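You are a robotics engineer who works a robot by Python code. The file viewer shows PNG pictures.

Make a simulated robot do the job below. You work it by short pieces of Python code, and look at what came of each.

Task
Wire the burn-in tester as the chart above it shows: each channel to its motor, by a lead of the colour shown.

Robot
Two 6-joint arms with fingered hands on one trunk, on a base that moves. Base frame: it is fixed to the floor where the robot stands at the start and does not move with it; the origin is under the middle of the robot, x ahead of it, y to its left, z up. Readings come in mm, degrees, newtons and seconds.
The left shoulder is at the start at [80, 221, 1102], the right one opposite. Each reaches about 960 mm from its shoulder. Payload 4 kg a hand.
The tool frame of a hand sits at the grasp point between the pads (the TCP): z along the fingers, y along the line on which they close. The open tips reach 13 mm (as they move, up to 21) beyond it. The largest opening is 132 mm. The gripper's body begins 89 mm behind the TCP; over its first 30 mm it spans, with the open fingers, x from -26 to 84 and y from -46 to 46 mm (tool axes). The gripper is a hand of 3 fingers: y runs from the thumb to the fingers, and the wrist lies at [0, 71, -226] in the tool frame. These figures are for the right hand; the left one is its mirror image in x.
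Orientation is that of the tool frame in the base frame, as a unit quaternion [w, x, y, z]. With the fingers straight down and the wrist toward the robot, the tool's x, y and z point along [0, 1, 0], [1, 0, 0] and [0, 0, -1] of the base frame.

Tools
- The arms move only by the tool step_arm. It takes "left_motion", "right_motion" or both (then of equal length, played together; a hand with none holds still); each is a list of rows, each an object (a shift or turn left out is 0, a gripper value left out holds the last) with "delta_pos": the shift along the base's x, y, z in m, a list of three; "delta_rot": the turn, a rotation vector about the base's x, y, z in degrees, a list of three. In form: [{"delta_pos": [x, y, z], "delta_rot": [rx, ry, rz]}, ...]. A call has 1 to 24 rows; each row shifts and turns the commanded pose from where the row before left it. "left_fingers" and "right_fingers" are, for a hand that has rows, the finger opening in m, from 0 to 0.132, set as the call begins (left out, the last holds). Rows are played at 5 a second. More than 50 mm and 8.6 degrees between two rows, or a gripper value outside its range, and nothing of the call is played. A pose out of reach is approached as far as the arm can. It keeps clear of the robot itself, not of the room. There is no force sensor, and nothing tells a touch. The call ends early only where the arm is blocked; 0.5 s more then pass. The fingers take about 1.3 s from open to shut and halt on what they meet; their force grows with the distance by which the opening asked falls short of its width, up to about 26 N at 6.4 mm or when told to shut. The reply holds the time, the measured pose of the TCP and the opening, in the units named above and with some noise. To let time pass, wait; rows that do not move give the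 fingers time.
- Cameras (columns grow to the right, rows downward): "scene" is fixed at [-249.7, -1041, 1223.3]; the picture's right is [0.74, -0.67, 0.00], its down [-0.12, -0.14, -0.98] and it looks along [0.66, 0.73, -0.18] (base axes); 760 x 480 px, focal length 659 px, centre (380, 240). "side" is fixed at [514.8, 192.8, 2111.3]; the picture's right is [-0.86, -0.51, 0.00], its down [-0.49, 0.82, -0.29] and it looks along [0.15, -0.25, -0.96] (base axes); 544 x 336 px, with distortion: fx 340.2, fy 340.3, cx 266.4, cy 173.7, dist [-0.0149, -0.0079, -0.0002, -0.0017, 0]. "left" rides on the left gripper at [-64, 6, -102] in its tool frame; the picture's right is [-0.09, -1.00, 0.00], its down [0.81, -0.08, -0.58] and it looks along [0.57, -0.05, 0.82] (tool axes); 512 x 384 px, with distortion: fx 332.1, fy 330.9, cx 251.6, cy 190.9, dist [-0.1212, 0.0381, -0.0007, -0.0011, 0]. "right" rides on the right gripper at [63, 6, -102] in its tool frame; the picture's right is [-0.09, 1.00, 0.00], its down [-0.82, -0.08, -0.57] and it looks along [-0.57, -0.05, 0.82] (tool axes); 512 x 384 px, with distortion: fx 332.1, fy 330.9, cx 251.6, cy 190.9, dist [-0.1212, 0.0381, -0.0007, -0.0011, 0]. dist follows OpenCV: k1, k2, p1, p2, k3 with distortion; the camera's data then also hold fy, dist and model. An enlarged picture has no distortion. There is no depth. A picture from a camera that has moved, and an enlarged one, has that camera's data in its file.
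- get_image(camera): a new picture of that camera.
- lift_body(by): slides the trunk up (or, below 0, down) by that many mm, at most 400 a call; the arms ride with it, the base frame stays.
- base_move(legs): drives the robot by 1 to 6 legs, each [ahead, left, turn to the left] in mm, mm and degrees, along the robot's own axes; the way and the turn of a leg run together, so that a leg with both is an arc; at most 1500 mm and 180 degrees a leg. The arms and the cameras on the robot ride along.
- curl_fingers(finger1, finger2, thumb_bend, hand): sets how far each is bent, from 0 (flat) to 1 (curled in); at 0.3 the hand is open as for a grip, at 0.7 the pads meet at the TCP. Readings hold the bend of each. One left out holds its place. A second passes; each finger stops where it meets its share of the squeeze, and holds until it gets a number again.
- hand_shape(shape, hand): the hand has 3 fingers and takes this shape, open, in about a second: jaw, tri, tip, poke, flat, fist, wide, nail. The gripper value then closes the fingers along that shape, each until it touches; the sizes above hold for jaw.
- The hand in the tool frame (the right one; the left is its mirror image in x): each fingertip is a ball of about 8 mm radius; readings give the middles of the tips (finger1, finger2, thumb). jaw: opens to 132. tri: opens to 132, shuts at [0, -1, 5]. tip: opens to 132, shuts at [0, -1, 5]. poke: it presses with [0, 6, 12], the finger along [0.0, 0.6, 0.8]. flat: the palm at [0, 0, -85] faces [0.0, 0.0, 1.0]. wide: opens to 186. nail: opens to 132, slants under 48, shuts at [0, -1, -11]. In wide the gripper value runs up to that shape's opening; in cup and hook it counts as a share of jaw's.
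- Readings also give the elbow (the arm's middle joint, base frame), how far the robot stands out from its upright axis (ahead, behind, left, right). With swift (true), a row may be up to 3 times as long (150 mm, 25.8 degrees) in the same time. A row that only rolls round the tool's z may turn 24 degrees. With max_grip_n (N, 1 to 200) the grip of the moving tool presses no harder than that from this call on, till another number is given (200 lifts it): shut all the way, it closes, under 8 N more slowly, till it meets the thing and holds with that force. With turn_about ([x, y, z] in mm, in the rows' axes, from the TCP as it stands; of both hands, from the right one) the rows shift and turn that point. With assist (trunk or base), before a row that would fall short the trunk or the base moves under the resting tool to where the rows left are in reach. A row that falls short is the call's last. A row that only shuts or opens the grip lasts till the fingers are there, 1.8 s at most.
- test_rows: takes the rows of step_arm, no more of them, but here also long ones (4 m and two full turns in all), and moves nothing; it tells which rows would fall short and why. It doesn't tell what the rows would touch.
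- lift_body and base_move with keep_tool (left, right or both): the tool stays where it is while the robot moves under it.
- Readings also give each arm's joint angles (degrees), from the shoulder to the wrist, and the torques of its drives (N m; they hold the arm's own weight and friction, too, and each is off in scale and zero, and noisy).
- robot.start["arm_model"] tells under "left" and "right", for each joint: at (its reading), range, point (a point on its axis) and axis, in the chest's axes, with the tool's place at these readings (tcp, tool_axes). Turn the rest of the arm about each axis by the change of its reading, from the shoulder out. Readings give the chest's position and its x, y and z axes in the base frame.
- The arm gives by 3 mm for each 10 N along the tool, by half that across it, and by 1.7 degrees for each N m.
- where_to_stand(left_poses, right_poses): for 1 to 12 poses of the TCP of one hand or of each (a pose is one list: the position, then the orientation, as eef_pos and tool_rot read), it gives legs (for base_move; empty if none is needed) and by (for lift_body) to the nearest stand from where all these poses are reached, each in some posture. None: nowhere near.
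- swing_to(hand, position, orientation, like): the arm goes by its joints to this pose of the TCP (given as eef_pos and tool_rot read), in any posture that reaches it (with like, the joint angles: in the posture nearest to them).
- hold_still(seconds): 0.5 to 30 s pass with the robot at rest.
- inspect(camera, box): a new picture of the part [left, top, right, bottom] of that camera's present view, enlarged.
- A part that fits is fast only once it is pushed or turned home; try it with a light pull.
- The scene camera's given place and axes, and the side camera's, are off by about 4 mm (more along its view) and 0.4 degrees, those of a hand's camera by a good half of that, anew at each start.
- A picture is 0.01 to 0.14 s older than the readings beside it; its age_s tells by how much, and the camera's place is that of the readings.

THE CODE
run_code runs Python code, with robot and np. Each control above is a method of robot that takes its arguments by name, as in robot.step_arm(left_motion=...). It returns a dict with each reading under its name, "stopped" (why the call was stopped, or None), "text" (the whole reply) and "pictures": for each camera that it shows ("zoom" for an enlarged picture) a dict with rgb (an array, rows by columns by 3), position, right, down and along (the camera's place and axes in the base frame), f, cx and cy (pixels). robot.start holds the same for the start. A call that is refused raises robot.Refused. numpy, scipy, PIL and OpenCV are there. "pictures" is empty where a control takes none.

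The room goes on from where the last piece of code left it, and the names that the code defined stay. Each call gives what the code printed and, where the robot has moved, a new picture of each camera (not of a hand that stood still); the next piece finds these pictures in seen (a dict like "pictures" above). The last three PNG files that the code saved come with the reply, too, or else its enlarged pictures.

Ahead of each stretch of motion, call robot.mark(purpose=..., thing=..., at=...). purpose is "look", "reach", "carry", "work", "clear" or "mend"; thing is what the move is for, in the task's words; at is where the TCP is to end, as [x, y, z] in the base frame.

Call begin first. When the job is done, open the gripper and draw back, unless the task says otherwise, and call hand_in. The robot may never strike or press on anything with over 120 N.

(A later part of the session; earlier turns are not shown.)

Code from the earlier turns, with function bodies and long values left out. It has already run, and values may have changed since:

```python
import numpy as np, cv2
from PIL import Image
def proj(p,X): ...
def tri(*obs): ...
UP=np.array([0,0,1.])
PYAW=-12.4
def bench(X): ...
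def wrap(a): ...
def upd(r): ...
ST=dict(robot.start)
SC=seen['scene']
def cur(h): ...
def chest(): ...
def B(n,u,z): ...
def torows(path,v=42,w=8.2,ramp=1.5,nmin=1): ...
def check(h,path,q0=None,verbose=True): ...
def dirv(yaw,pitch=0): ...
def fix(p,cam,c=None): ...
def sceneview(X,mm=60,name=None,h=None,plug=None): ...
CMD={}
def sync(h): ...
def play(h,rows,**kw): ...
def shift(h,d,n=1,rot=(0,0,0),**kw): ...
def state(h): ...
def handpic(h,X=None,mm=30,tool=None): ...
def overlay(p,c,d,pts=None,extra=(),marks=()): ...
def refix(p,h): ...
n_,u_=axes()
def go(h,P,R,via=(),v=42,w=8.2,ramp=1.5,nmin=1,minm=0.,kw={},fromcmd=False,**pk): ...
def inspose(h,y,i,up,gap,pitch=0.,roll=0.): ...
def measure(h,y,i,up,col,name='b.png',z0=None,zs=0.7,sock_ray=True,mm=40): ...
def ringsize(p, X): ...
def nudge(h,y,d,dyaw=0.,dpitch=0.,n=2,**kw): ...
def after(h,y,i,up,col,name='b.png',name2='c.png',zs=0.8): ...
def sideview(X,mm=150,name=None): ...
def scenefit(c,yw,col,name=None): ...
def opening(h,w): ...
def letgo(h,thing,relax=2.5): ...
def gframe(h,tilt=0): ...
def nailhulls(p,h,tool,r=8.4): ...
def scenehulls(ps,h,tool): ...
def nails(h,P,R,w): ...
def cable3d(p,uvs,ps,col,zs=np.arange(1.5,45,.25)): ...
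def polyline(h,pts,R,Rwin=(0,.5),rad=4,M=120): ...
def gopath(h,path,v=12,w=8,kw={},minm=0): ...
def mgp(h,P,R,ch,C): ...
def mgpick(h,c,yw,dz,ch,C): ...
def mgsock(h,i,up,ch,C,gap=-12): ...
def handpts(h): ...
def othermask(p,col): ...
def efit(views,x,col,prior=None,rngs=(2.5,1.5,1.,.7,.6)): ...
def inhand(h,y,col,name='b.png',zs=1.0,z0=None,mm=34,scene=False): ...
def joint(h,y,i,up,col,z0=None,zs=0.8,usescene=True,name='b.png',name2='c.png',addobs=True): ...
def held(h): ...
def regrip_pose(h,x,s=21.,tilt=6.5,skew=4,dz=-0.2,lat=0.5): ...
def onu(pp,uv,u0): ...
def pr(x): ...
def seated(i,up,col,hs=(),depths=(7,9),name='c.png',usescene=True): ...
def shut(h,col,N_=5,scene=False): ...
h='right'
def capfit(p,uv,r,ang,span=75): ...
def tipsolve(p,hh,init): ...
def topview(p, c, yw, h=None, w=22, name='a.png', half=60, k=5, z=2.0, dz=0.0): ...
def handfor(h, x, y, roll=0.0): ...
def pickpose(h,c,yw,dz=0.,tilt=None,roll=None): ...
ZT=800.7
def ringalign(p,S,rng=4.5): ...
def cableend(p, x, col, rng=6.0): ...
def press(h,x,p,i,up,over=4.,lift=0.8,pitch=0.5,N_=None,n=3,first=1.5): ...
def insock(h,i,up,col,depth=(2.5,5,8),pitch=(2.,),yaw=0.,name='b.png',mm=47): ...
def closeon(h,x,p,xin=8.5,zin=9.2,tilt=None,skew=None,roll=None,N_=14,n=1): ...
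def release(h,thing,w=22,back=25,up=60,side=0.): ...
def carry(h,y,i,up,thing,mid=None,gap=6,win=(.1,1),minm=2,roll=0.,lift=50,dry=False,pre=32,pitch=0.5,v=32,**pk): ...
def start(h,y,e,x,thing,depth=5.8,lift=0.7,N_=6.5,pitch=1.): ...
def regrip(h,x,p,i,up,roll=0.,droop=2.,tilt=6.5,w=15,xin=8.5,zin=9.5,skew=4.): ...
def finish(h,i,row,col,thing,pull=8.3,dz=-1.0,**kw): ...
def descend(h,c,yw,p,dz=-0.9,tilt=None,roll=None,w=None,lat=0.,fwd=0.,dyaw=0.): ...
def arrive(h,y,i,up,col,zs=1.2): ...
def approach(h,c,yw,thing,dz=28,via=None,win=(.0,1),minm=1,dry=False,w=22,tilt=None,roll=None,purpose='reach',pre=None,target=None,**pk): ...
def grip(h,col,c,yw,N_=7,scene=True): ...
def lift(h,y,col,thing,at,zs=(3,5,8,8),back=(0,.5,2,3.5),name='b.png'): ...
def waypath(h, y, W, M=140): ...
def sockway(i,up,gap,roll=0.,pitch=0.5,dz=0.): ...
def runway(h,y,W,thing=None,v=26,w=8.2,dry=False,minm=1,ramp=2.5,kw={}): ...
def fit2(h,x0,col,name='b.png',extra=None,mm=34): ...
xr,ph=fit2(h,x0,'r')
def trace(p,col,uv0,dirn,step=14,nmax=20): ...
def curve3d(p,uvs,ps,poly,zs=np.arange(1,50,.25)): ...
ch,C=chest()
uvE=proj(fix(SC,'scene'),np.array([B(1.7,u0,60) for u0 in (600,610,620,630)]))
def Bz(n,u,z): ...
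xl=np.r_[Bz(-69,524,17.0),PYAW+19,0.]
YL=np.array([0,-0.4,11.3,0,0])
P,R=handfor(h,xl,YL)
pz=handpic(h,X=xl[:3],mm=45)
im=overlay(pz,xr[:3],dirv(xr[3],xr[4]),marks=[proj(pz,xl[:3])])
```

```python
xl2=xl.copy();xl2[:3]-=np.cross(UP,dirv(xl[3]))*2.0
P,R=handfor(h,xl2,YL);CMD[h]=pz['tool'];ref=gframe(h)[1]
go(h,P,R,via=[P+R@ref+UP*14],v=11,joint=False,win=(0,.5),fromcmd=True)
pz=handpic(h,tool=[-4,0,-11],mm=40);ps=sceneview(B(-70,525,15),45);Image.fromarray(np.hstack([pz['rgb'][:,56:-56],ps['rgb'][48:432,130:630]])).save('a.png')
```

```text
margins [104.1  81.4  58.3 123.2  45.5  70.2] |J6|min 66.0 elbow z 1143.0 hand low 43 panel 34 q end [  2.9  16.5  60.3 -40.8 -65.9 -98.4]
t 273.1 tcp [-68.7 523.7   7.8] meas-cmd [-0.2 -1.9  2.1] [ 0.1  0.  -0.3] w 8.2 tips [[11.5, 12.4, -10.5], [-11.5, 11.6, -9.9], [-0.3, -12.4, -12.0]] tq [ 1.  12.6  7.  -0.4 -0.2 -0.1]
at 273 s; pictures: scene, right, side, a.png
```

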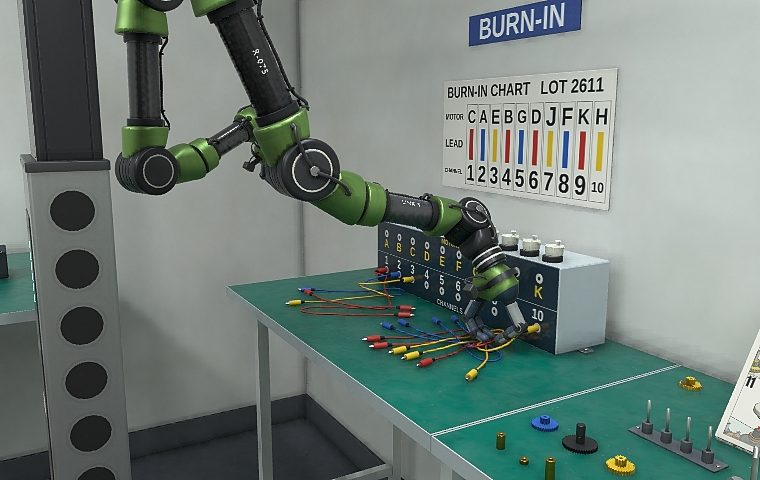

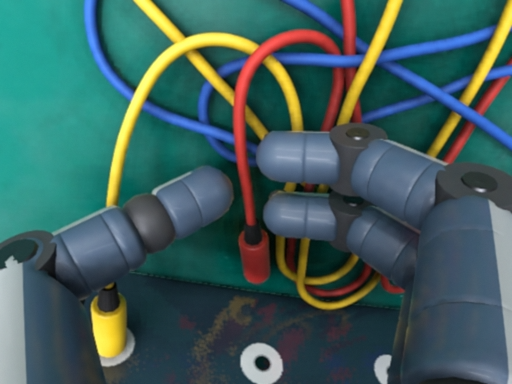

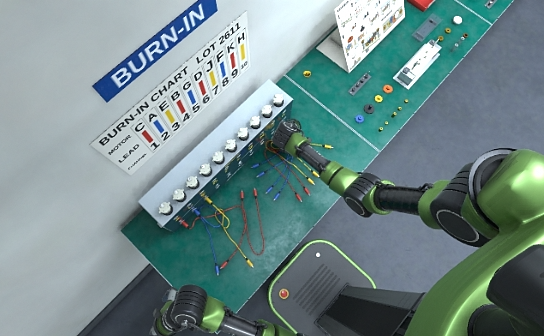

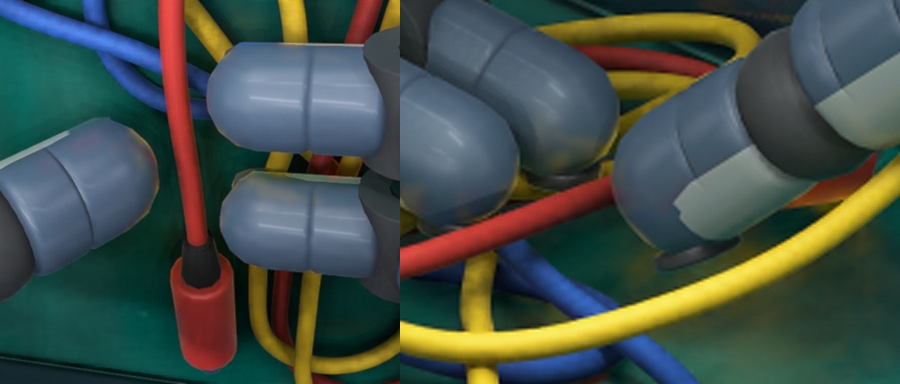

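```python
shift(h,-3.8*UP+0.8*u_,1);state(h)
pz=handpic(h,tool=[-4,0,-11],mm=40);ps=sceneview(B(-70,525,15),45)
im=ps['rgb'].copy();Pt,Rt=pz['tool']
for t in (-12,0,12):
    uv=proj(ps,Pt+Rt@np.array([t,0,-11.3]));cv2.drawMarker(im,(int(uv[0]),int(uv[1])),(255,255,255),cv2.MARKER_CROSS,12,1)
Image.fromarray(np.hstack([pz['rgb'][:,56:-56],im[48:432,130:630]])).save('a.png')
```

```text
t 274.1 tcp [-68.4 525.    4.6] meas-cmd [ 0.1 -1.3  2.7] [ 0.  -0.  -0.3] w 9.6 tips [[11.5, 13.4, -10.6], [-12.0, 13.1, -11.5], [-0.3, -12.4, -12.0]] tq [ 1.9 12.5  6.5 -0.2  0.   0. ]
at 274 s; pictures: scene, side, a.png
```

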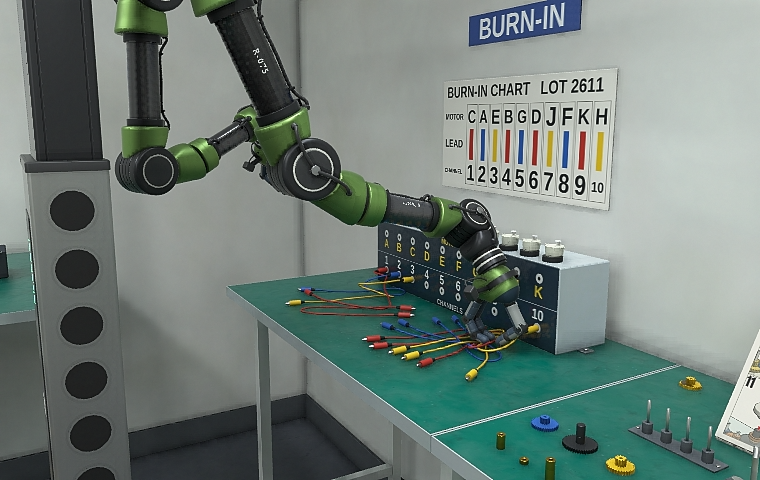

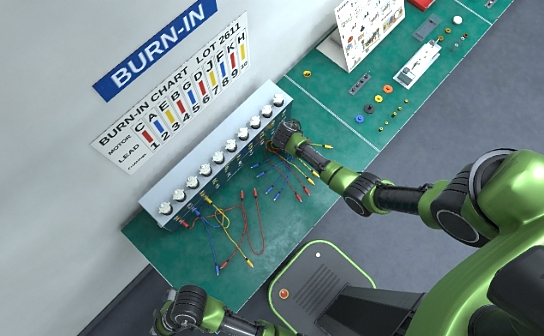

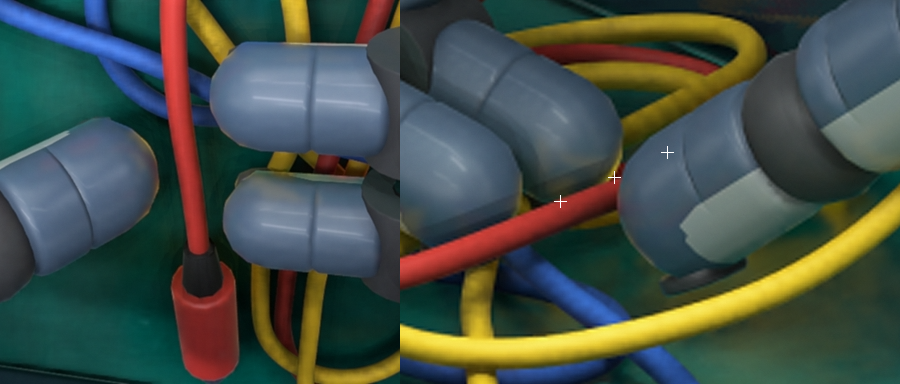

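```python
play(h,[{'delta_pos':[0,0,0]}],max_grip_n=5,**opening(h,0));state(h)
pa=handpic(h,tool=[-4,0,-11],mm=40)
play(h,[{'delta_pos':list((UP*z-n_*b)/1000)} for z,b in ((4,0),(7,1),(9,3))]);state(h)
pz=handpic(h,tool=[-4,0,-11],mm=40);ps=sceneview(B(-70,525,25),55)
Image.fromarray(np.hstack([pa['rgb'][:,100:-100],pz['rgb'][:,100:-100],ps['rgb'][48:432,130:630]])).save('a.png')
```

```text
t 275.4 tcp [-67.9 525.1   4.6] meas-cmd [ 0.6 -1.2  2.7] [ 0.1  0.  -0.4] w 0.0 tips [[12.1, 7.2, -9.2], [-11.9, 5.6, -9.9], [0.7, -7.3, -10.9]] tq [ 2.  11.3  6.9 -0.2 -0.3 -0.2]
t 276.7 tcp [-73.  525.7  21.8] meas-cmd [-0.5 -0.6 -0.1] [ 0.1  0.  -0.4] w 0.0 tips [[11.7, 5.8, -9.7], [-10.7, 5.4, -9.8], [-0.3, -6.4, -12.0]] tq [ 1.9 12.8  8.3 -0.3 -0.1 -0.1]
at 277 s; pictures: scene, right, side, a.png
```

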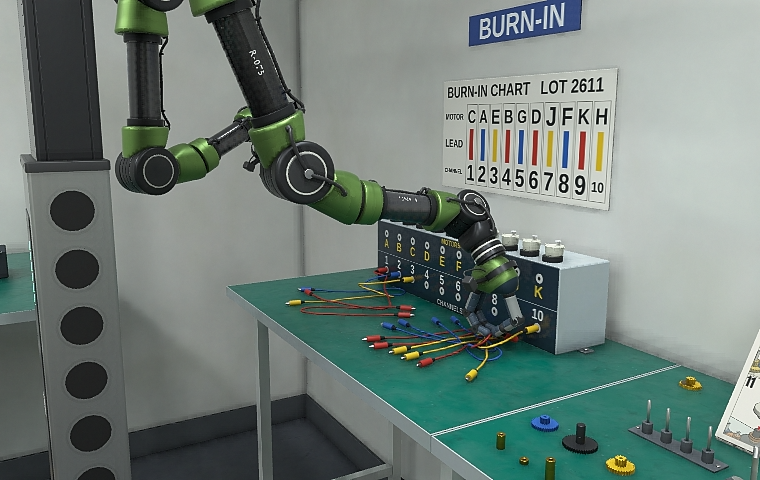

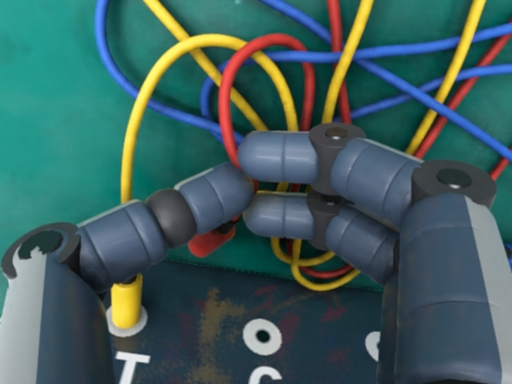

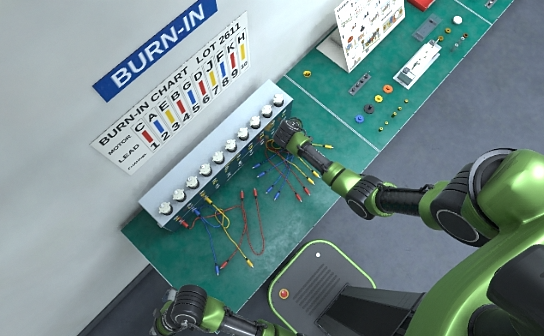

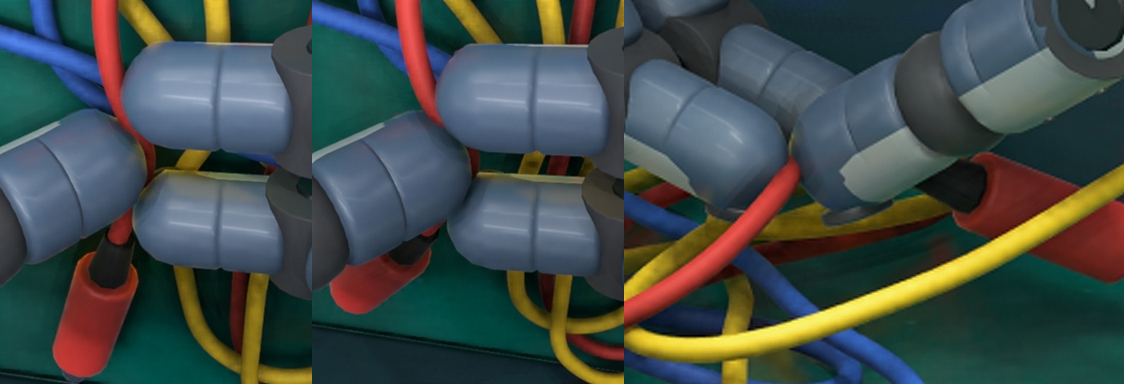

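```python
W=[[-84,530,52,12,5,0],[-104,555,66,0,8,0],[-116,598,68,-10,8,0],[-116,632,60,-15,6,0]]
path=waypath(h,YL,W);Q=check(h,path);play(h,torows(path,v=20,ramp=2));state(h)
sceneview(B(-110,600,25),90,'c.png')
```

```text
margins [ 91.5  73.4  66.1 123.5  33.2  73.9] |J6|min 69.0 elbow z 1128.0 hand low 60 panel 39 q end [ 15.5  12.3  73.4 -40.5 -81.8 -83.8]
t 279.1 tcp [-114.8  630.6   50.5] meas-cmd [-0.  -1.4  1.7] [ 0.2  0.1 -0.3] w 0.0 tips [[11.7, 5.8, -9.7], [-10.7, 5.4, -9.8], [-0.3, -6.4, -12.0]] tq [ 1.8 12.9  7.9 -0.6 -0.2 -0.1]
at 279 s; pictures: scene, right, side, c.png
```

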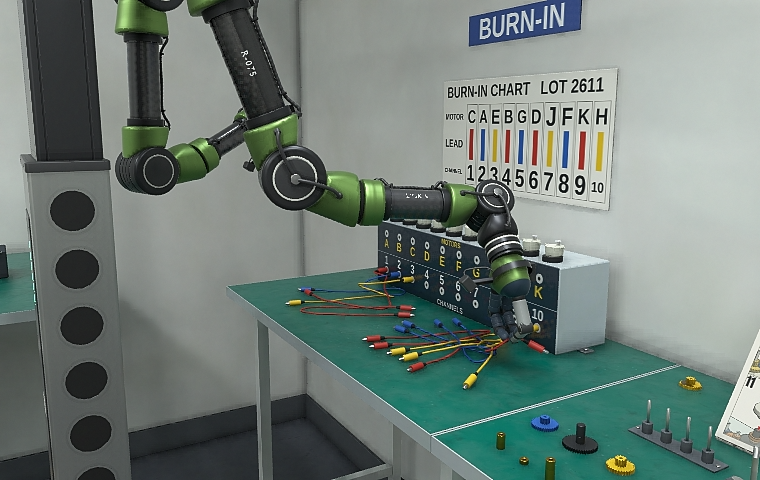

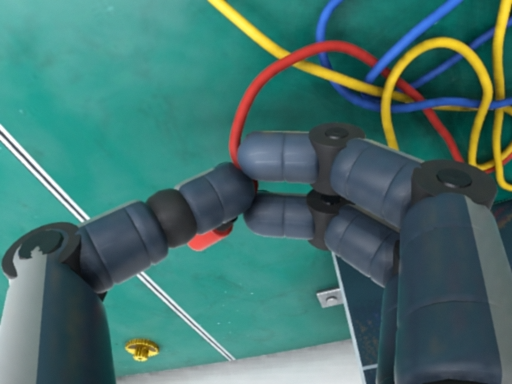

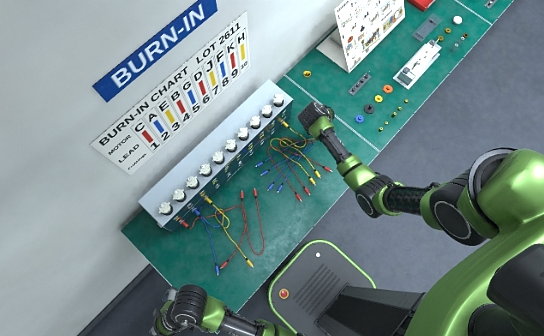

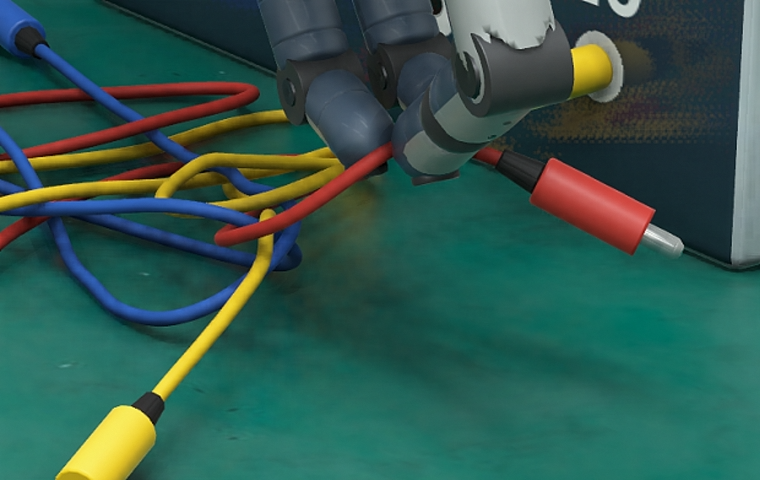

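```python
ps=sceneview(B(-110,600,25),90);pf=fix(robot.get_image(camera=h)['pictures'][h],h);pside=sideview(B(-130,480,0),230,'a.png')
Xa,r1=tri((pf,197,243),(ps,641,230));Xb,r2_=tri((pf,226,228),(ps,540,183));print(bench(Xa),r1,bench(Xb),r2_,np.linalg.norm(Xa-Xb))
d=(Xa-Xb)/np.linalg.norm(Xa-Xb);x0=np.r_[(Xa+Xb)/2,np.degrees(np.arctan2(d[1],d[0])),np.degrees(np.arcsin(d[2]))]
xr,ph=fit2(h,x0,'r')
```

```text
[-82.  667.2  47.3] [2.0, 2.0] [-94.2 647.2  54.7] [2.3, 2.3] 24.620728599889738
plug [-87.8 655.4  46.2] yaw -50.6 pitch -22.3 {'med': 0.07, 'inl': 0.98, 'n': [[30, 0, 12], [152, 26, 44]], 'sd': [0.12, 0.09, 0.07, 0.79, 0.34]} in hand [ 32.  -18.   -8.1 -37.1 -26.9]
at 279 s; pictures: a.png, b.png
```

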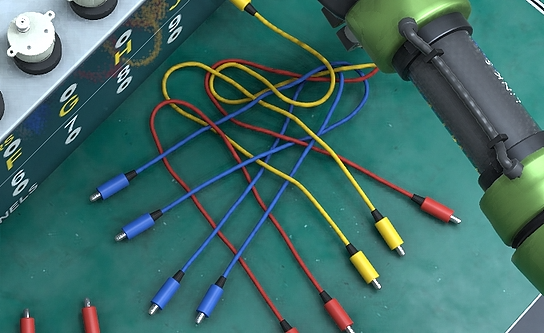

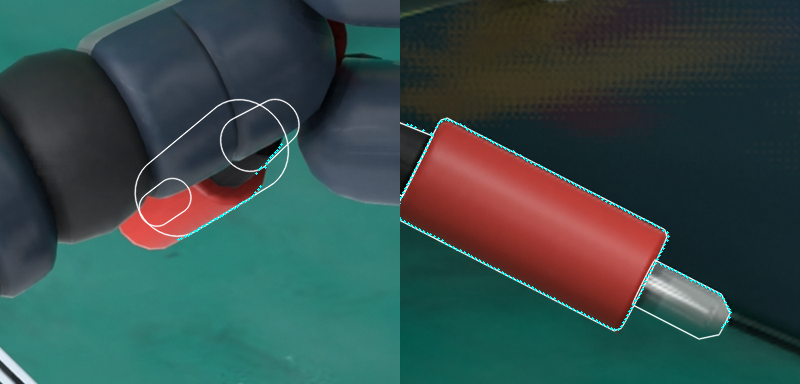

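```python
W=[[-121,634,40,-10,4,0],[-127,634,20,-7,2,0]]
path=waypath(h,YL,W);Q=check(h,path);play(h,torows(path,v=14,ramp=1.5))
play(h,[{'delta_pos':[0,0,0]},{'delta_pos':list((UP*10)/1000)},{'delta_pos':list((UP*14+5*n_+5*u_)/1000)}],**opening(h,22));state(h)
sceneview(B(-110,630,15),70,'c.png')
```

```text
margins [ 90.6  78.4  63.5 122.9  34.3  83.3] |J6|min 74.0 elbow z 1137.0 hand low 46 panel 85 q end [ 16.4  13.3  65.5 -41.1 -73.8 -88.7]
t 282.3 tcp [-121.7  637.8   34.1] meas-cmd [-0.1 -0.8  1.4] [ 0.2  0.1 -0.3] w 22.3 tips [[11.5, 18.8, -11.1], [-12.0, 19.1, -10.5], [0.2, -19.5, -11.9]] tq [ 1.4 13.1  7.9 -0.3 -0.2 -0.1]
at 282 s; pictures: scene, right, side, c.png
```

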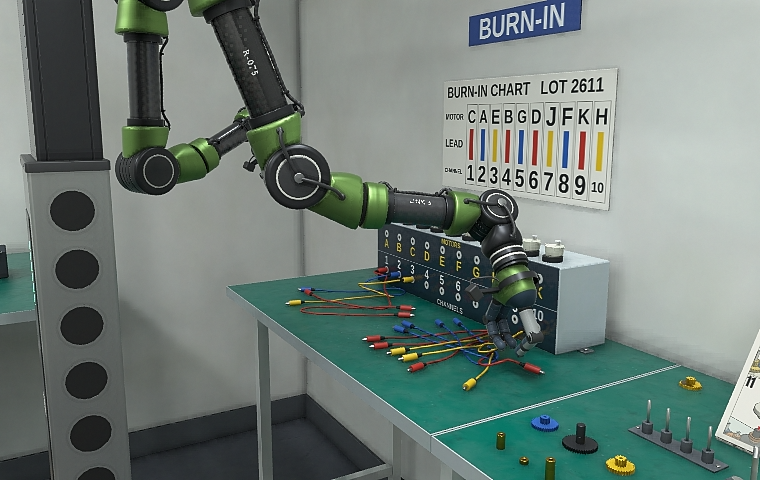

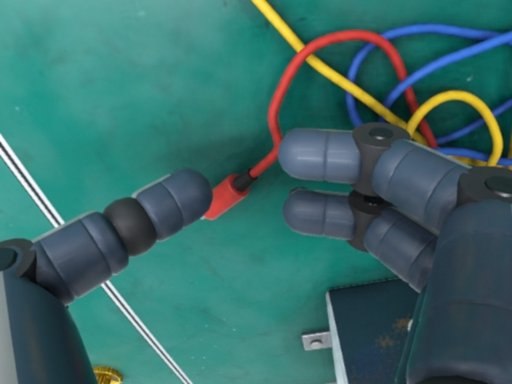

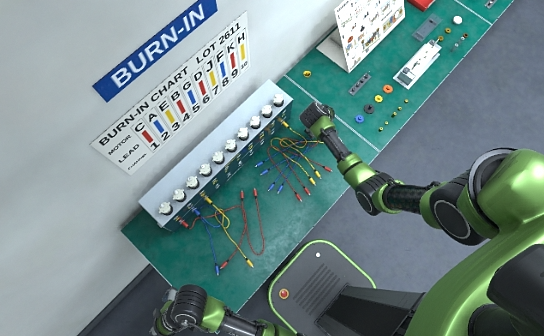

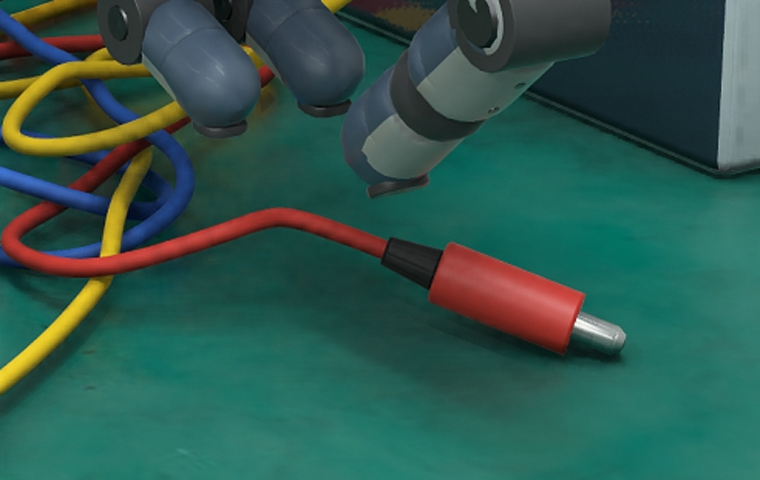

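```python
ps=sceneview(B(-110,630,15),70);pf=fix(robot.get_image(camera=h)['pictures'][h],h)
Xa,r1=tri((pf,207,211),(ps,572,322));Xb,r2_=tri((pf,251,175),(ps,386,251));print(bench(Xa),r1,bench(Xb),r2_,np.linalg.norm(Xa-Xb))
d=(Xa-Xb)/np.linalg.norm(Xa-Xb);x0=np.r_[Xb+22*d,np.degrees(np.arctan2(d[1],d[0])),np.degrees(np.arcsin(d[2]))]
xr,ph=fit2(h,x0,'r')
ch,C=chest()
for tl in (8,11,14):
    P,R=handfor(h,xr,[8.5,-0.4,9.3,-5,-tl]);print(tl,[[mgp(h,P+UP*hv,R,ch+UP*dz,C) for hv in (0,22)] for dz in (0,-15,-30)],min((P+R@np.array(t))[2]-ZT for t in ([17,12,-2.5],[-17,12,-2.5],[5,-16,-2.6],[-5,-16,-2.6])))
```

```text
[-86.8 666.2   9.6] [1.2, 1.2] [-108.2  639.4   18.1] [0.8, 0.8] 35.20202049551369
plug [-93.8 654.9   8.3] yaw -51.4 pitch -15.0 {'med': 0.06, 'inl': 0.96, 'n': [[65, 5, 34], [158, 51, 37]], 'sd': [0.05, 0.06, 0.05, 0.36, 0.24]} in hand [ 28.6 -13.9 -26.1 -44.8 -16.2]
8 [[-99, 24], [16, 19], [21, 15]] 0.6295114011313672
11 [[-99, 22], [24, 18], [20, 15]] 0.9800944133463645
14 [[24, 22], [23, 18], [20, 16]] 1.3506947303861807
at 282 s; pictures: b.png
```

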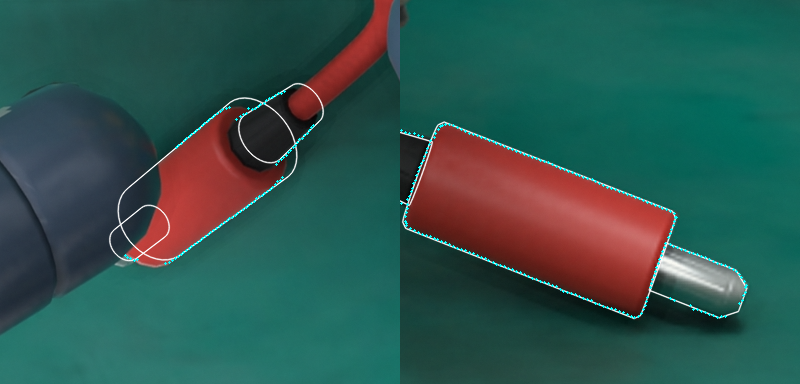

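```python
def lowest(P,R): return min((P+R@np.array(t))[2]-ZT for t in ([17,12,-2.5],[-17,12,-2.5],[5,-16,-2.6],[-5,-16,-2.6],[19,42,-9],[-19,42,-9]))
xr[2]=ZT+9.1
for tl,rl,sk in ((9,4,-5),(9,4,-8),(9,6,-8)):
    P,R=handfor(h,xr,[8.5,-0.4,9.5,sk,-tl],rl);print([mgp(h,P+UP*hv,R,ch,C) for hv in (0,22)],lowest(P,R))
YD=[8.5,-0.4,9.6,-7,-9];RL=5
P,R=handfor(h,xr,YD,RL)
robot.mark(purpose='reach',thing='red lead for channel 9',at=P.round().tolist())
go(h,P+UP*22,R,v=20,joint=False,minm=5,kw=opening(h,21))
ph=handpic(h,X=xr[:3],mm=34)
rest=lambda x:[(x[2]-ZT-6*np.cos(np.radians(x[4]))+13*np.sin(np.radians(x[4]))+0.2)/0.2,(x[4]+15)/1.]
xr2,E,q=efit([(ph,nailhulls(ph,h,ph['tool']))],xr,'r',prior=rest,rngs=(3,2,1.2,.6));print(bench(xr2[:3]),wrap(xr2[3]-PYAW),xr2[4],q)
Image.fromarray(overlay(ph,xr2[:3],dirv(xr2[3],xr2[4]),E[0])).save('b.png')
```

```text
[19, 22] 1.4112644662014873
[24, 23] 1.3174051356747896
[28, 23] 0.8028930599955402
margins [ 86.2  80.5  37.3 124.2  23.3  81.9] |J6|min 77.0 elbow z 1138.0 hand low 54 panel 33 q end [ 20.8  32.2  39.3 -29.  -91.7 -63. ]
t 284.3 tcp [-99.6 648.4  22.2] meas-cmd [-0.1  1.1 -0.2] [-0.2  0.1 -0. ] w 21.0 tips [[11.5, 18.8, -11.1], [-12.4, 18.0, -10.9], [0.5, -19.6, -12.2]] tq [ 0.8 17.   7.2 -0.2 -0.5 -0.1]
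[-93.4 657.1  11.7] -51.36177612217409 -15.3190250244768 {'med': 0.06, 'inl': 1.0, 'n': [[134, 12, 54]], 'sd': [0.07, 0.11, 0.21, 0.19, 0.41]}
at 284 s; pictures: scene, right, side, b.png
```

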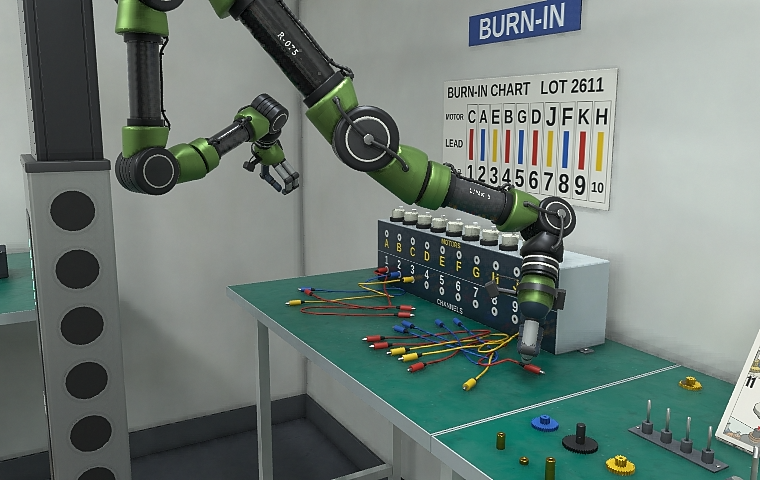

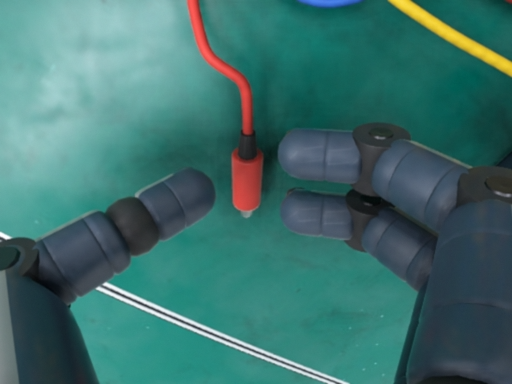

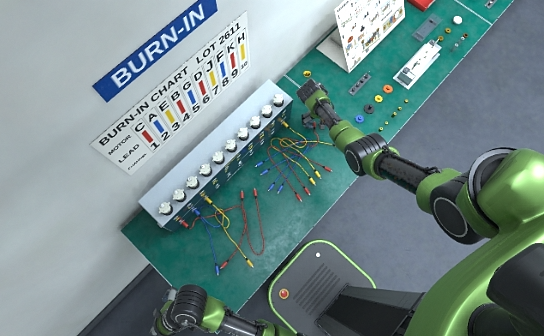

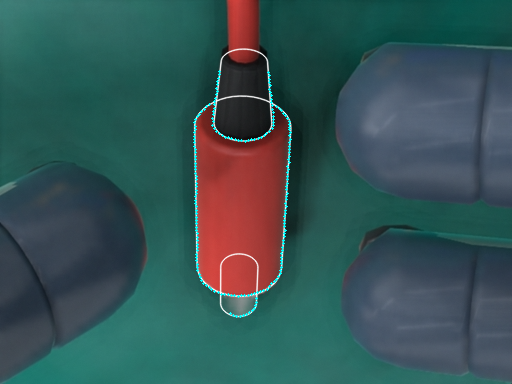

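```python
def descendto(h,P,R,p,w=None):
    Pt,Rt=p['tool'];Pc,Rc=cur(h);CMD[h]=(np.r_[Pt[:2],(Pt[2]+Pc[2])/2],Rt);ref=gframe(h)[1]
    go(h,P,R,via=[P+R@ref+UP*16,P+R@ref+UP*9],v=11,joint=False,win=(0,.55),fromcmd=True,kw={} if w is None else opening(h,w))
P,R=handfor(h,xr2,YD,RL);print(lowest(P,R));descendto(h,P,R,ph)
y,x,p=inhand(h,YD,'r',name=None)
assert abs(y[1])<3 and 6.5<y[0]<10.5 and 8<y[2]<11.5
play(h,[{'delta_pos':[0,0,0]}],max_grip_n=12,**opening(h,0));state(h)
y,x,p=inhand(h,y,'r',scene=True)
```

```text
0.8967412699593069
margins [ 85.9  86.4  23.3 134.8  23.9 109.1] |J6|min 84.0 elbow z 1198.0 hand low 32 panel 21 q end [ 21.1  37.6  25.3 -29.2 -84.1 -59.2]
t 285.7 tcp [-97.  649.6  -0.8] meas-cmd [ 2.1  0.1 -1.2] [-0.1 -0.2 -0.1] w 21.1 tips [[11.5, 18.8, -11.1], [-12.4, 18.0, -10.9], [0.5, -19.6, -12.2]] tq [ 0.6 17.1  6.4 -0.  -0.2 -0. ]
in hand [ 6.9 -1.3  9.7 -6.9 -9.6] {'med': 0.05, 'inl': 1.0, 'n': [[130, 10, 55]], 'sd': [0.14, 0.22, 0.41, 0.2, 0.46]} world [-93.5 656.    8.8] pitch -15.8
t 287.6 tcp [-98.5 647.3  -1.4] meas-cmd [ 0.6 -2.2 -1.8] [ 0.1 -0.4 -0. ] w 7.8 tips [[12.2, 11.7, -11.5], [-11.9, 11.2, -11.3], [-0.5, -11.2, -13.8]] tq [ 1.2 17.6  6.9 -0.1 -0.6 -0.1]
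in hand [  7.   -0.4  10.5  -6.6 -10.2] {'med': 0.06, 'inl': 0.97, 'n': [[62, 13, 44]], 'sd': [0.21, 0.33, 0.6, 0.26, 0.53]} world [-93.8 654.2   8.5] pitch -16.5
with scene [  5.4  -0.2  11.6  -6.6 -13.3] {'med': 0.12, 'inl': 0.72, 'n': [[48, 11, 43], [39, 37, 0]], 'sd': [0.06, 0.08, 0.11, 0.31, 0.34]}
at 288 s; pictures: scene, right, side, c.png, b.png
```

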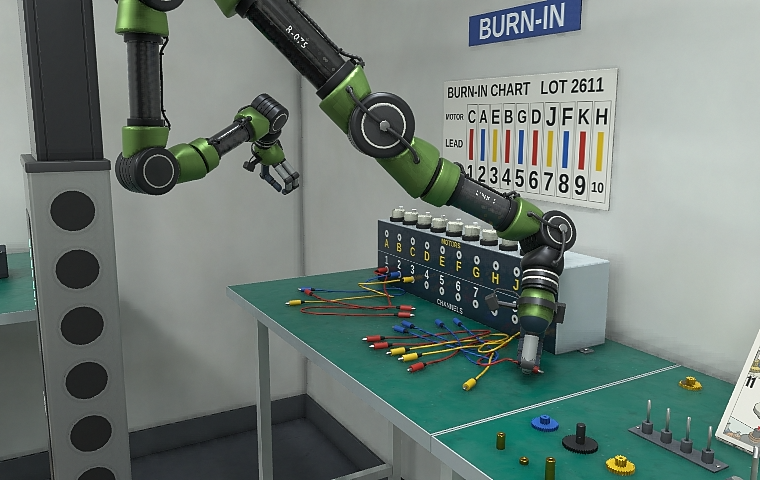

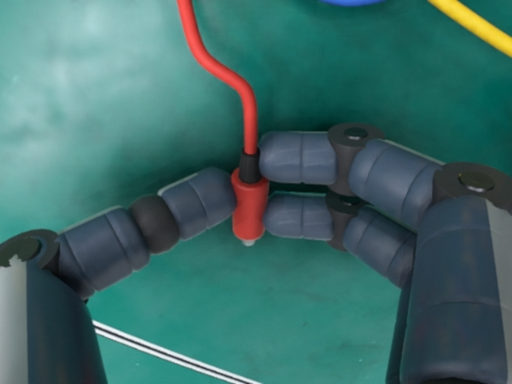

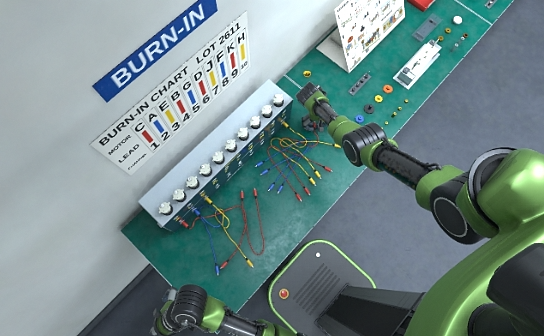

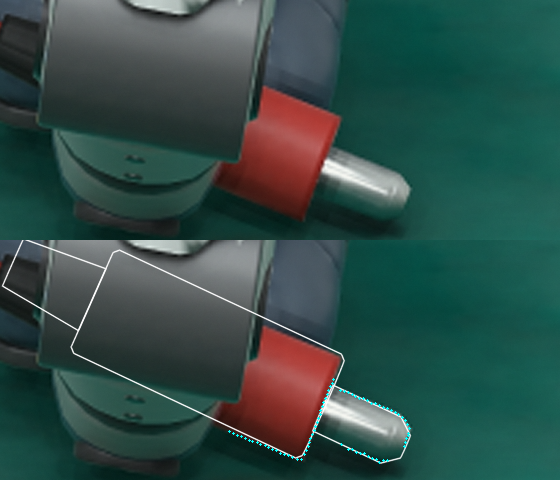

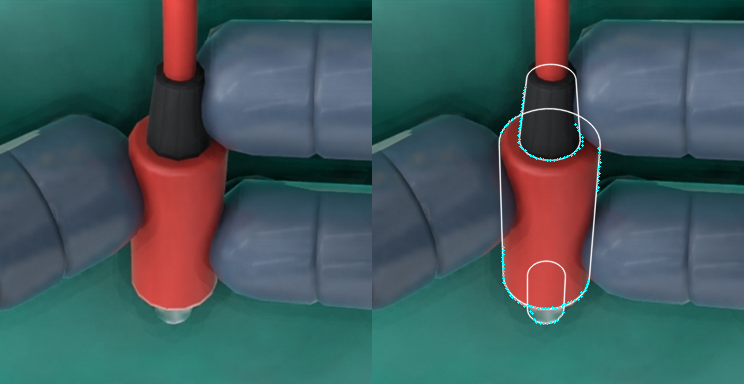

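```python
y1=np.array([7.1,-0.4,10.3,-6.6,-10.])
W=[[-95,653,22,-51,-10,5],[-99,630,50,-38,0,4],[-95,575,64,-12,3,2],[-76,520,56,2,2,0],sockway(9,0,20,dz=3,pitch=0),sockway(9,0,6,pitch=0)]
runway(h,y1,W,'red lead to channel 9',v=26)
y,e,p,x=arrive(h,y1,9,0,'r')
```

```text
margins [ 88.9  71.2  51.5 121.2  24.6  83.7] |J6|min 71.0 elbow z 1125.0 hand low 32 panel 16 q end [ -0.5  17.6  61.9 -42.8 -70.6 -80.9]
t 291.6 tcp [-31.3 498.6  27.1] meas-cmd [ 0.6 -2.4 -0.4] [ 0.2 -0.2 -0.1] w 7.8 tips [[12.2, 11.7, -11.5], [-11.9, 11.2, -11.3], [-0.5, -11.2, -13.8]] tq [ 1.7 14.4  7.7 -0.5  0.   0. ]
held True
hole r 3.16 40 pose off [0.7 1.1 1.1] ring [9.13, 0.17, -0.13] 111 depth by ring 1.0
hand  in hand [  6.5  -0.3  10.9  -6.3 -10.8] tip-socket [-7.2 -3.2 -0.6] yaw 0.4 pitch -0.5 0.05 0.97 [[48, 2, 40]]
joint in hand [  6.9  -0.4  10.3  -6.3 -10.2] tip-socket [-6.7 -3.2 -0.8] yaw 0.4 pitch 0.1 0.05 0.95 [[48, 5, 39], [10, 0, 13]]
bias [-0.5 -3.1 -0.9]
at 292 s; pictures: scene, right, side, b.png
```

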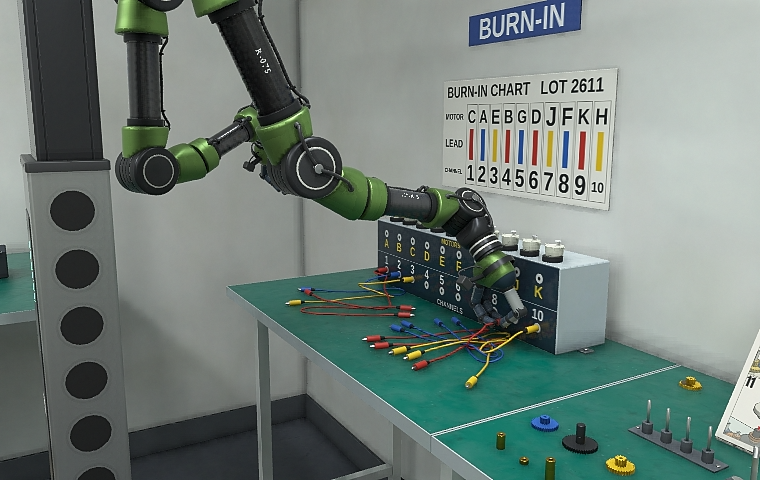

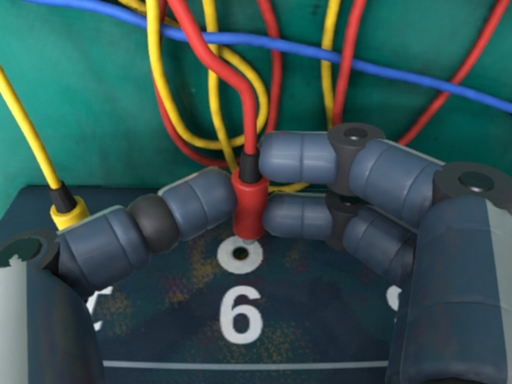

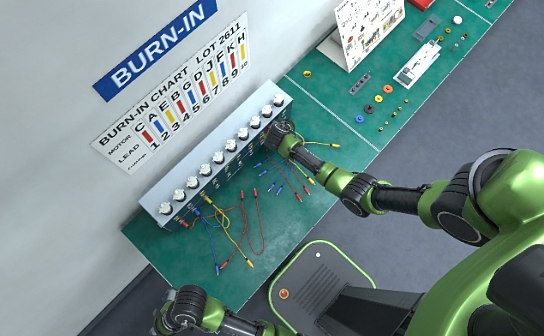

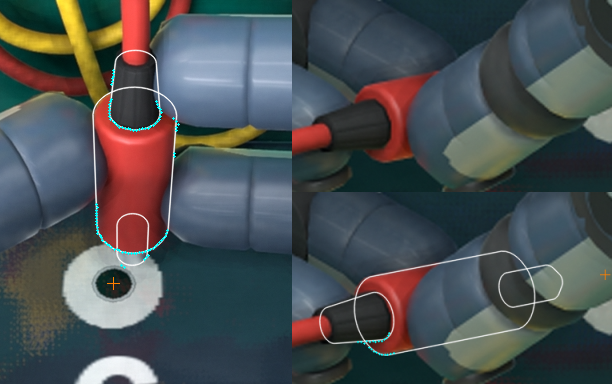

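```python
start(h,y,e,x,'red plug into channel 9',pitch=0.,N_=14,depth=5.5,lift=0.7)
x,e,p=insock(h,9,0,'r',depth=[2,4],pitch=0)
```

```text
t 292.9 tcp [-20.8 502.2  27.8] meas-cmd [-1.1 -2.1 -1.2] [ 0.2 -0.1 -0.1] w 7.7 tips [[12.2, 11.7, -11.5], [-11.9, 12.2, -10.6], [-0.5, -11.0, -13.7]] tq [ 1.1 17.9  9.2 -0.5  0.7  0.4]
boot end [-42.2   0.    1.2] [0.5, 0.5] -> gap 6.9 yaw 0.0 pitch -1.6
face-socket [-7.  -0.   0.3] yaw -0.0 pitch -1.3 in hand [  4.7   0.2  11.6  -6.7 -11.5] axis over tips [ 3.5 -0.4 -1.2] 0.17 0.63 [[44, 0, 40]] ring 14 off [0.4 1.7 0.6]
at 293 s; pictures: scene, right, side, b.png
```

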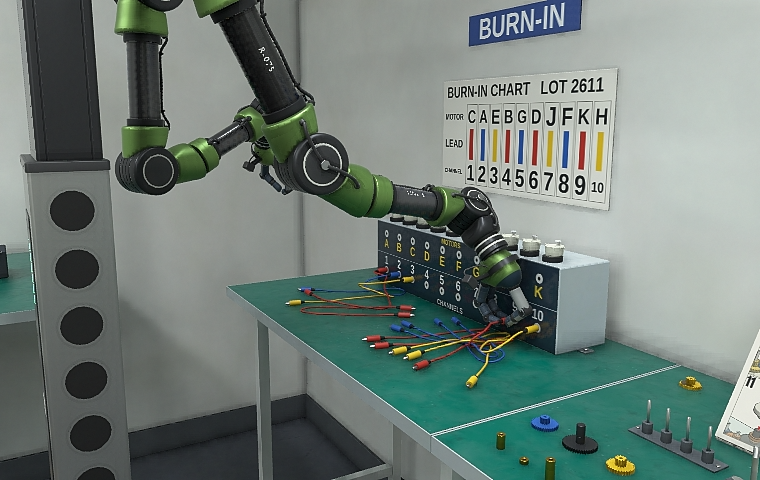

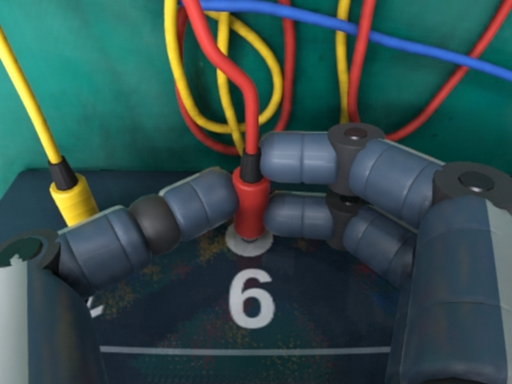

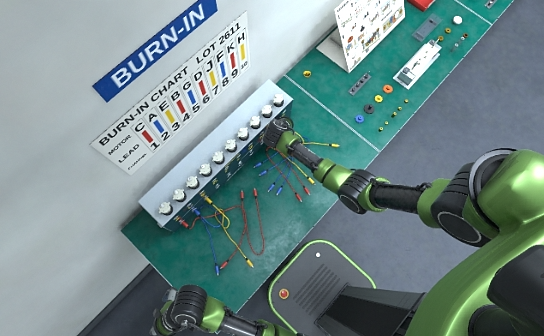

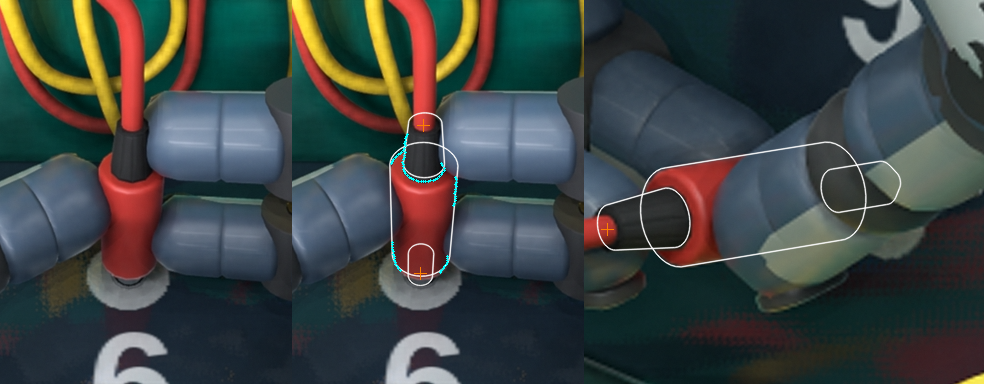

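```python
shift(h,10*n_+0.6*UP,3);state(h)
x,e,p=insock(h,9,0,'r',depth=[7,9],pitch=0)
```

```text
t 294.1 tcp [-14.1 502.5  27.8] meas-cmd [-4.4 -1.9 -1.8] [ 0.2 -0.  -0. ] w 8.0 tips [[12.2, 11.8, -11.2], [-11.9, 12.2, -10.6], [-0.5, -11.0, -13.7]] tq [ 1.4 21.  11.3 -0.7  1.9  0.8]
boot end [-35.7   0.5   0.2] [0.5, 0.5] -> gap 0.4 yaw 0.8 pitch -0.3
face-socket [-0.3 -0.3  0.1] yaw 1.0 pitch 0.0 in hand [  4.3   0.6  12.2  -5.8 -10.1] axis over tips [ 3.9  0.2 -0.9] 0.15 0.61 [[44, 0, 39]] ring 11 off [0.7 1.3 0.8]
at 294 s; pictures: scene, right, side, b.png
```

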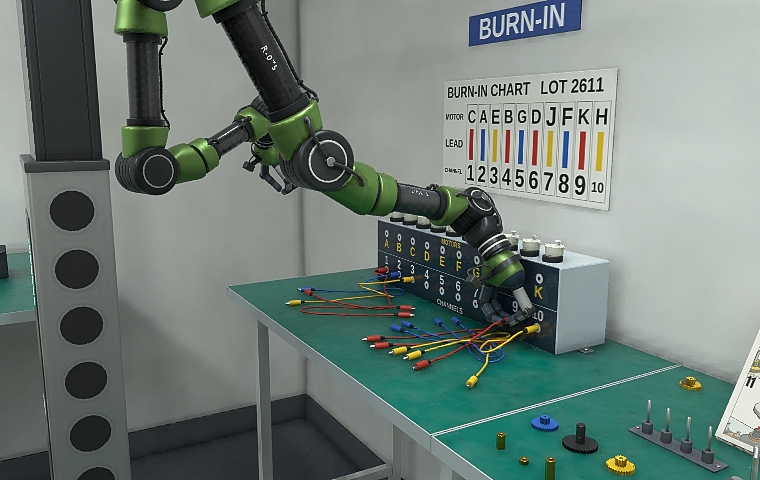

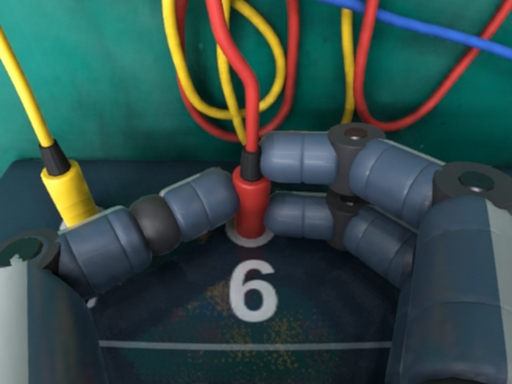

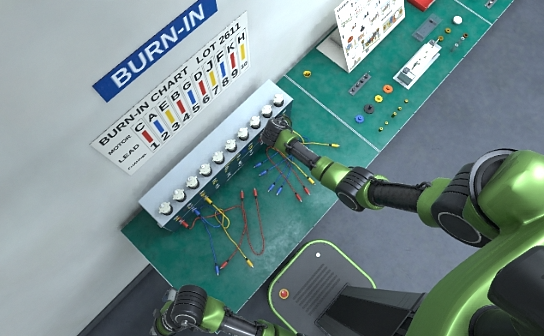

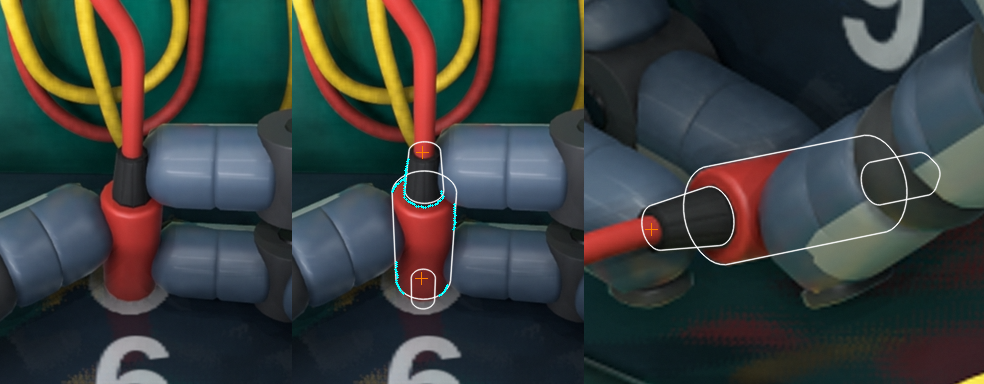

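```python
h='right';state(h)
x,e,p=finish(h,9,0,'r','red plug in channel 9',pull=6.8,dz=-0.5,back=50,up=65,side=0)
seated(9,0,'r',[h])
```

```text
t 294.1 tcp [-14.1 502.5  27.8] meas-cmd [-4.4 -1.9 -1.8] [ 0.2 -0.  -0. ] w 8.0 tips [[12.2, 11.8, -11.2], [-11.9, 12.2, -10.6], [-0.5, -11.0, -13.7]] tq [ 1.4 21.  11.3 -0.7  1.9  0.8]
t 295.0 tcp [-15.  502.1  27.8] meas-cmd [ 1.5 -2.2 -1.3] [ 0.  -0.4 -0.1] w 8.1 tips [[12.1, 11.1, -11.4], [-11.9, 12.2, -10.6], [-0.5, -11.0, -13.7]] tq [ 1.4 13.9  8.3 -0.4 -0.5 -0.1]
boot end [-35.9   0.3   0.6] [0.3, 0.3] -> gap 0.6 yaw 0.5 pitch -0.9
face-socket [-0.2 -0.2  0.1] yaw 0.6 pitch -0.8 in hand [  5.9   0.2  11.   -6.2 -11.2] axis over tips [ 3.2 -0.8 -1.6] 0.13 0.94 [[43, 0, 40]] ring 11 off [0.1 1.9 0. ]
t 296.6 tcp [-67.  503.6  91.6] meas-cmd [-1.5 -0.6 -2.5] [ 0.  -0.4 -0.1] w 23.3 tips [[12.4, 19.9, -10.5], [-12.0, 18.2, -10.6], [0.0, -20.5, -12.0]] tq [ 1.6 12.4  8.3 -0.3 -0.1 -0.1]
9 0 r face-socket [ 0.4 -0.2  0.2] yaw 0.9 pitch -0.4 0.07 1.0 [[117, 0, 45], [121, 0, 50]]
at 297 s; pictures: scene, right, side, c.png
```

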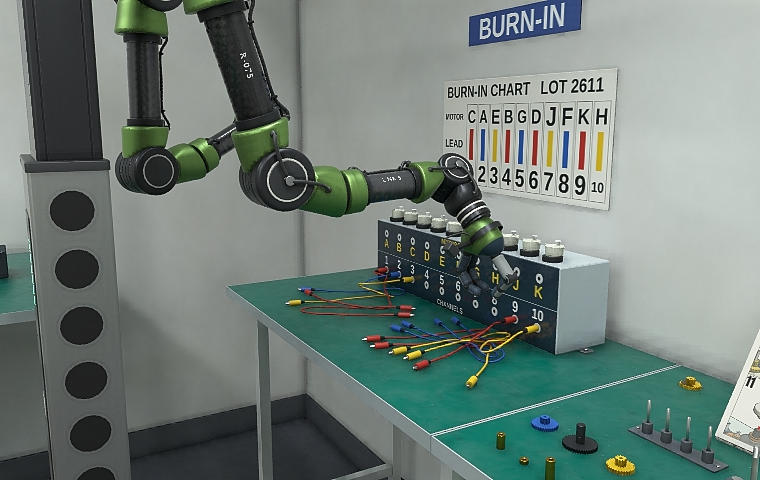

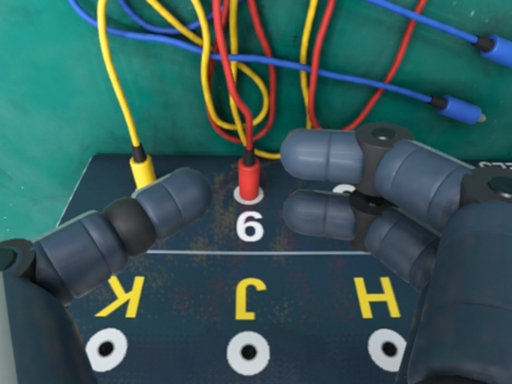

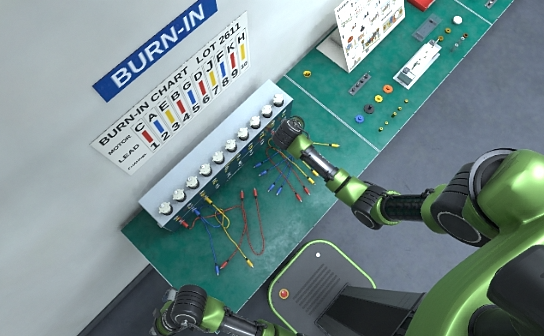

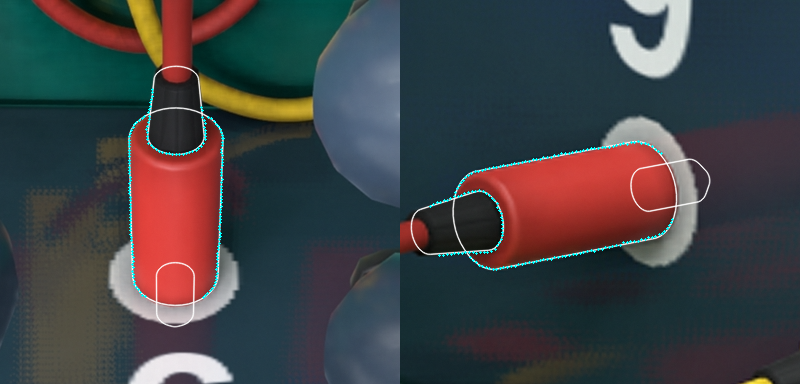

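```python
ps=sceneview(Bz(-170,490,5),170,'a.png');pd=sideview(Bz(-170,490,5),200,'b.png')
print(ps['rgb'].shape,pd['rgb'].shape)
print(ST.keys())
```

```text
(480, 760, 3) (333, 544, 3)
dict_keys(['stopped', 'text', 'time', 'left_eef_pos', 'left_tool_rot', 'left_gripper_width', 'left_shape', 'left_bend', 'left_fingertips', 'left_joint angles', 'left_joint torques', 'left_elbow', 'right_eef_pos', 'right_tool_rot', 'right_gripper_width', 'right_shape', 'right_bend', 'right_fingertips', 'right_joint angles', 'right_joint torques', 'right_elbow', 'trunk travel left (down, up)', 'robot x, y, heading', 'stands out', 'chest position', 'chest axes', 'pictures', 'arm_model', "left joints allow a turn about the tool's z of", "right joints allow a turn about the tool's z of"])
at 297 s; pictures: a.png, b.png
```

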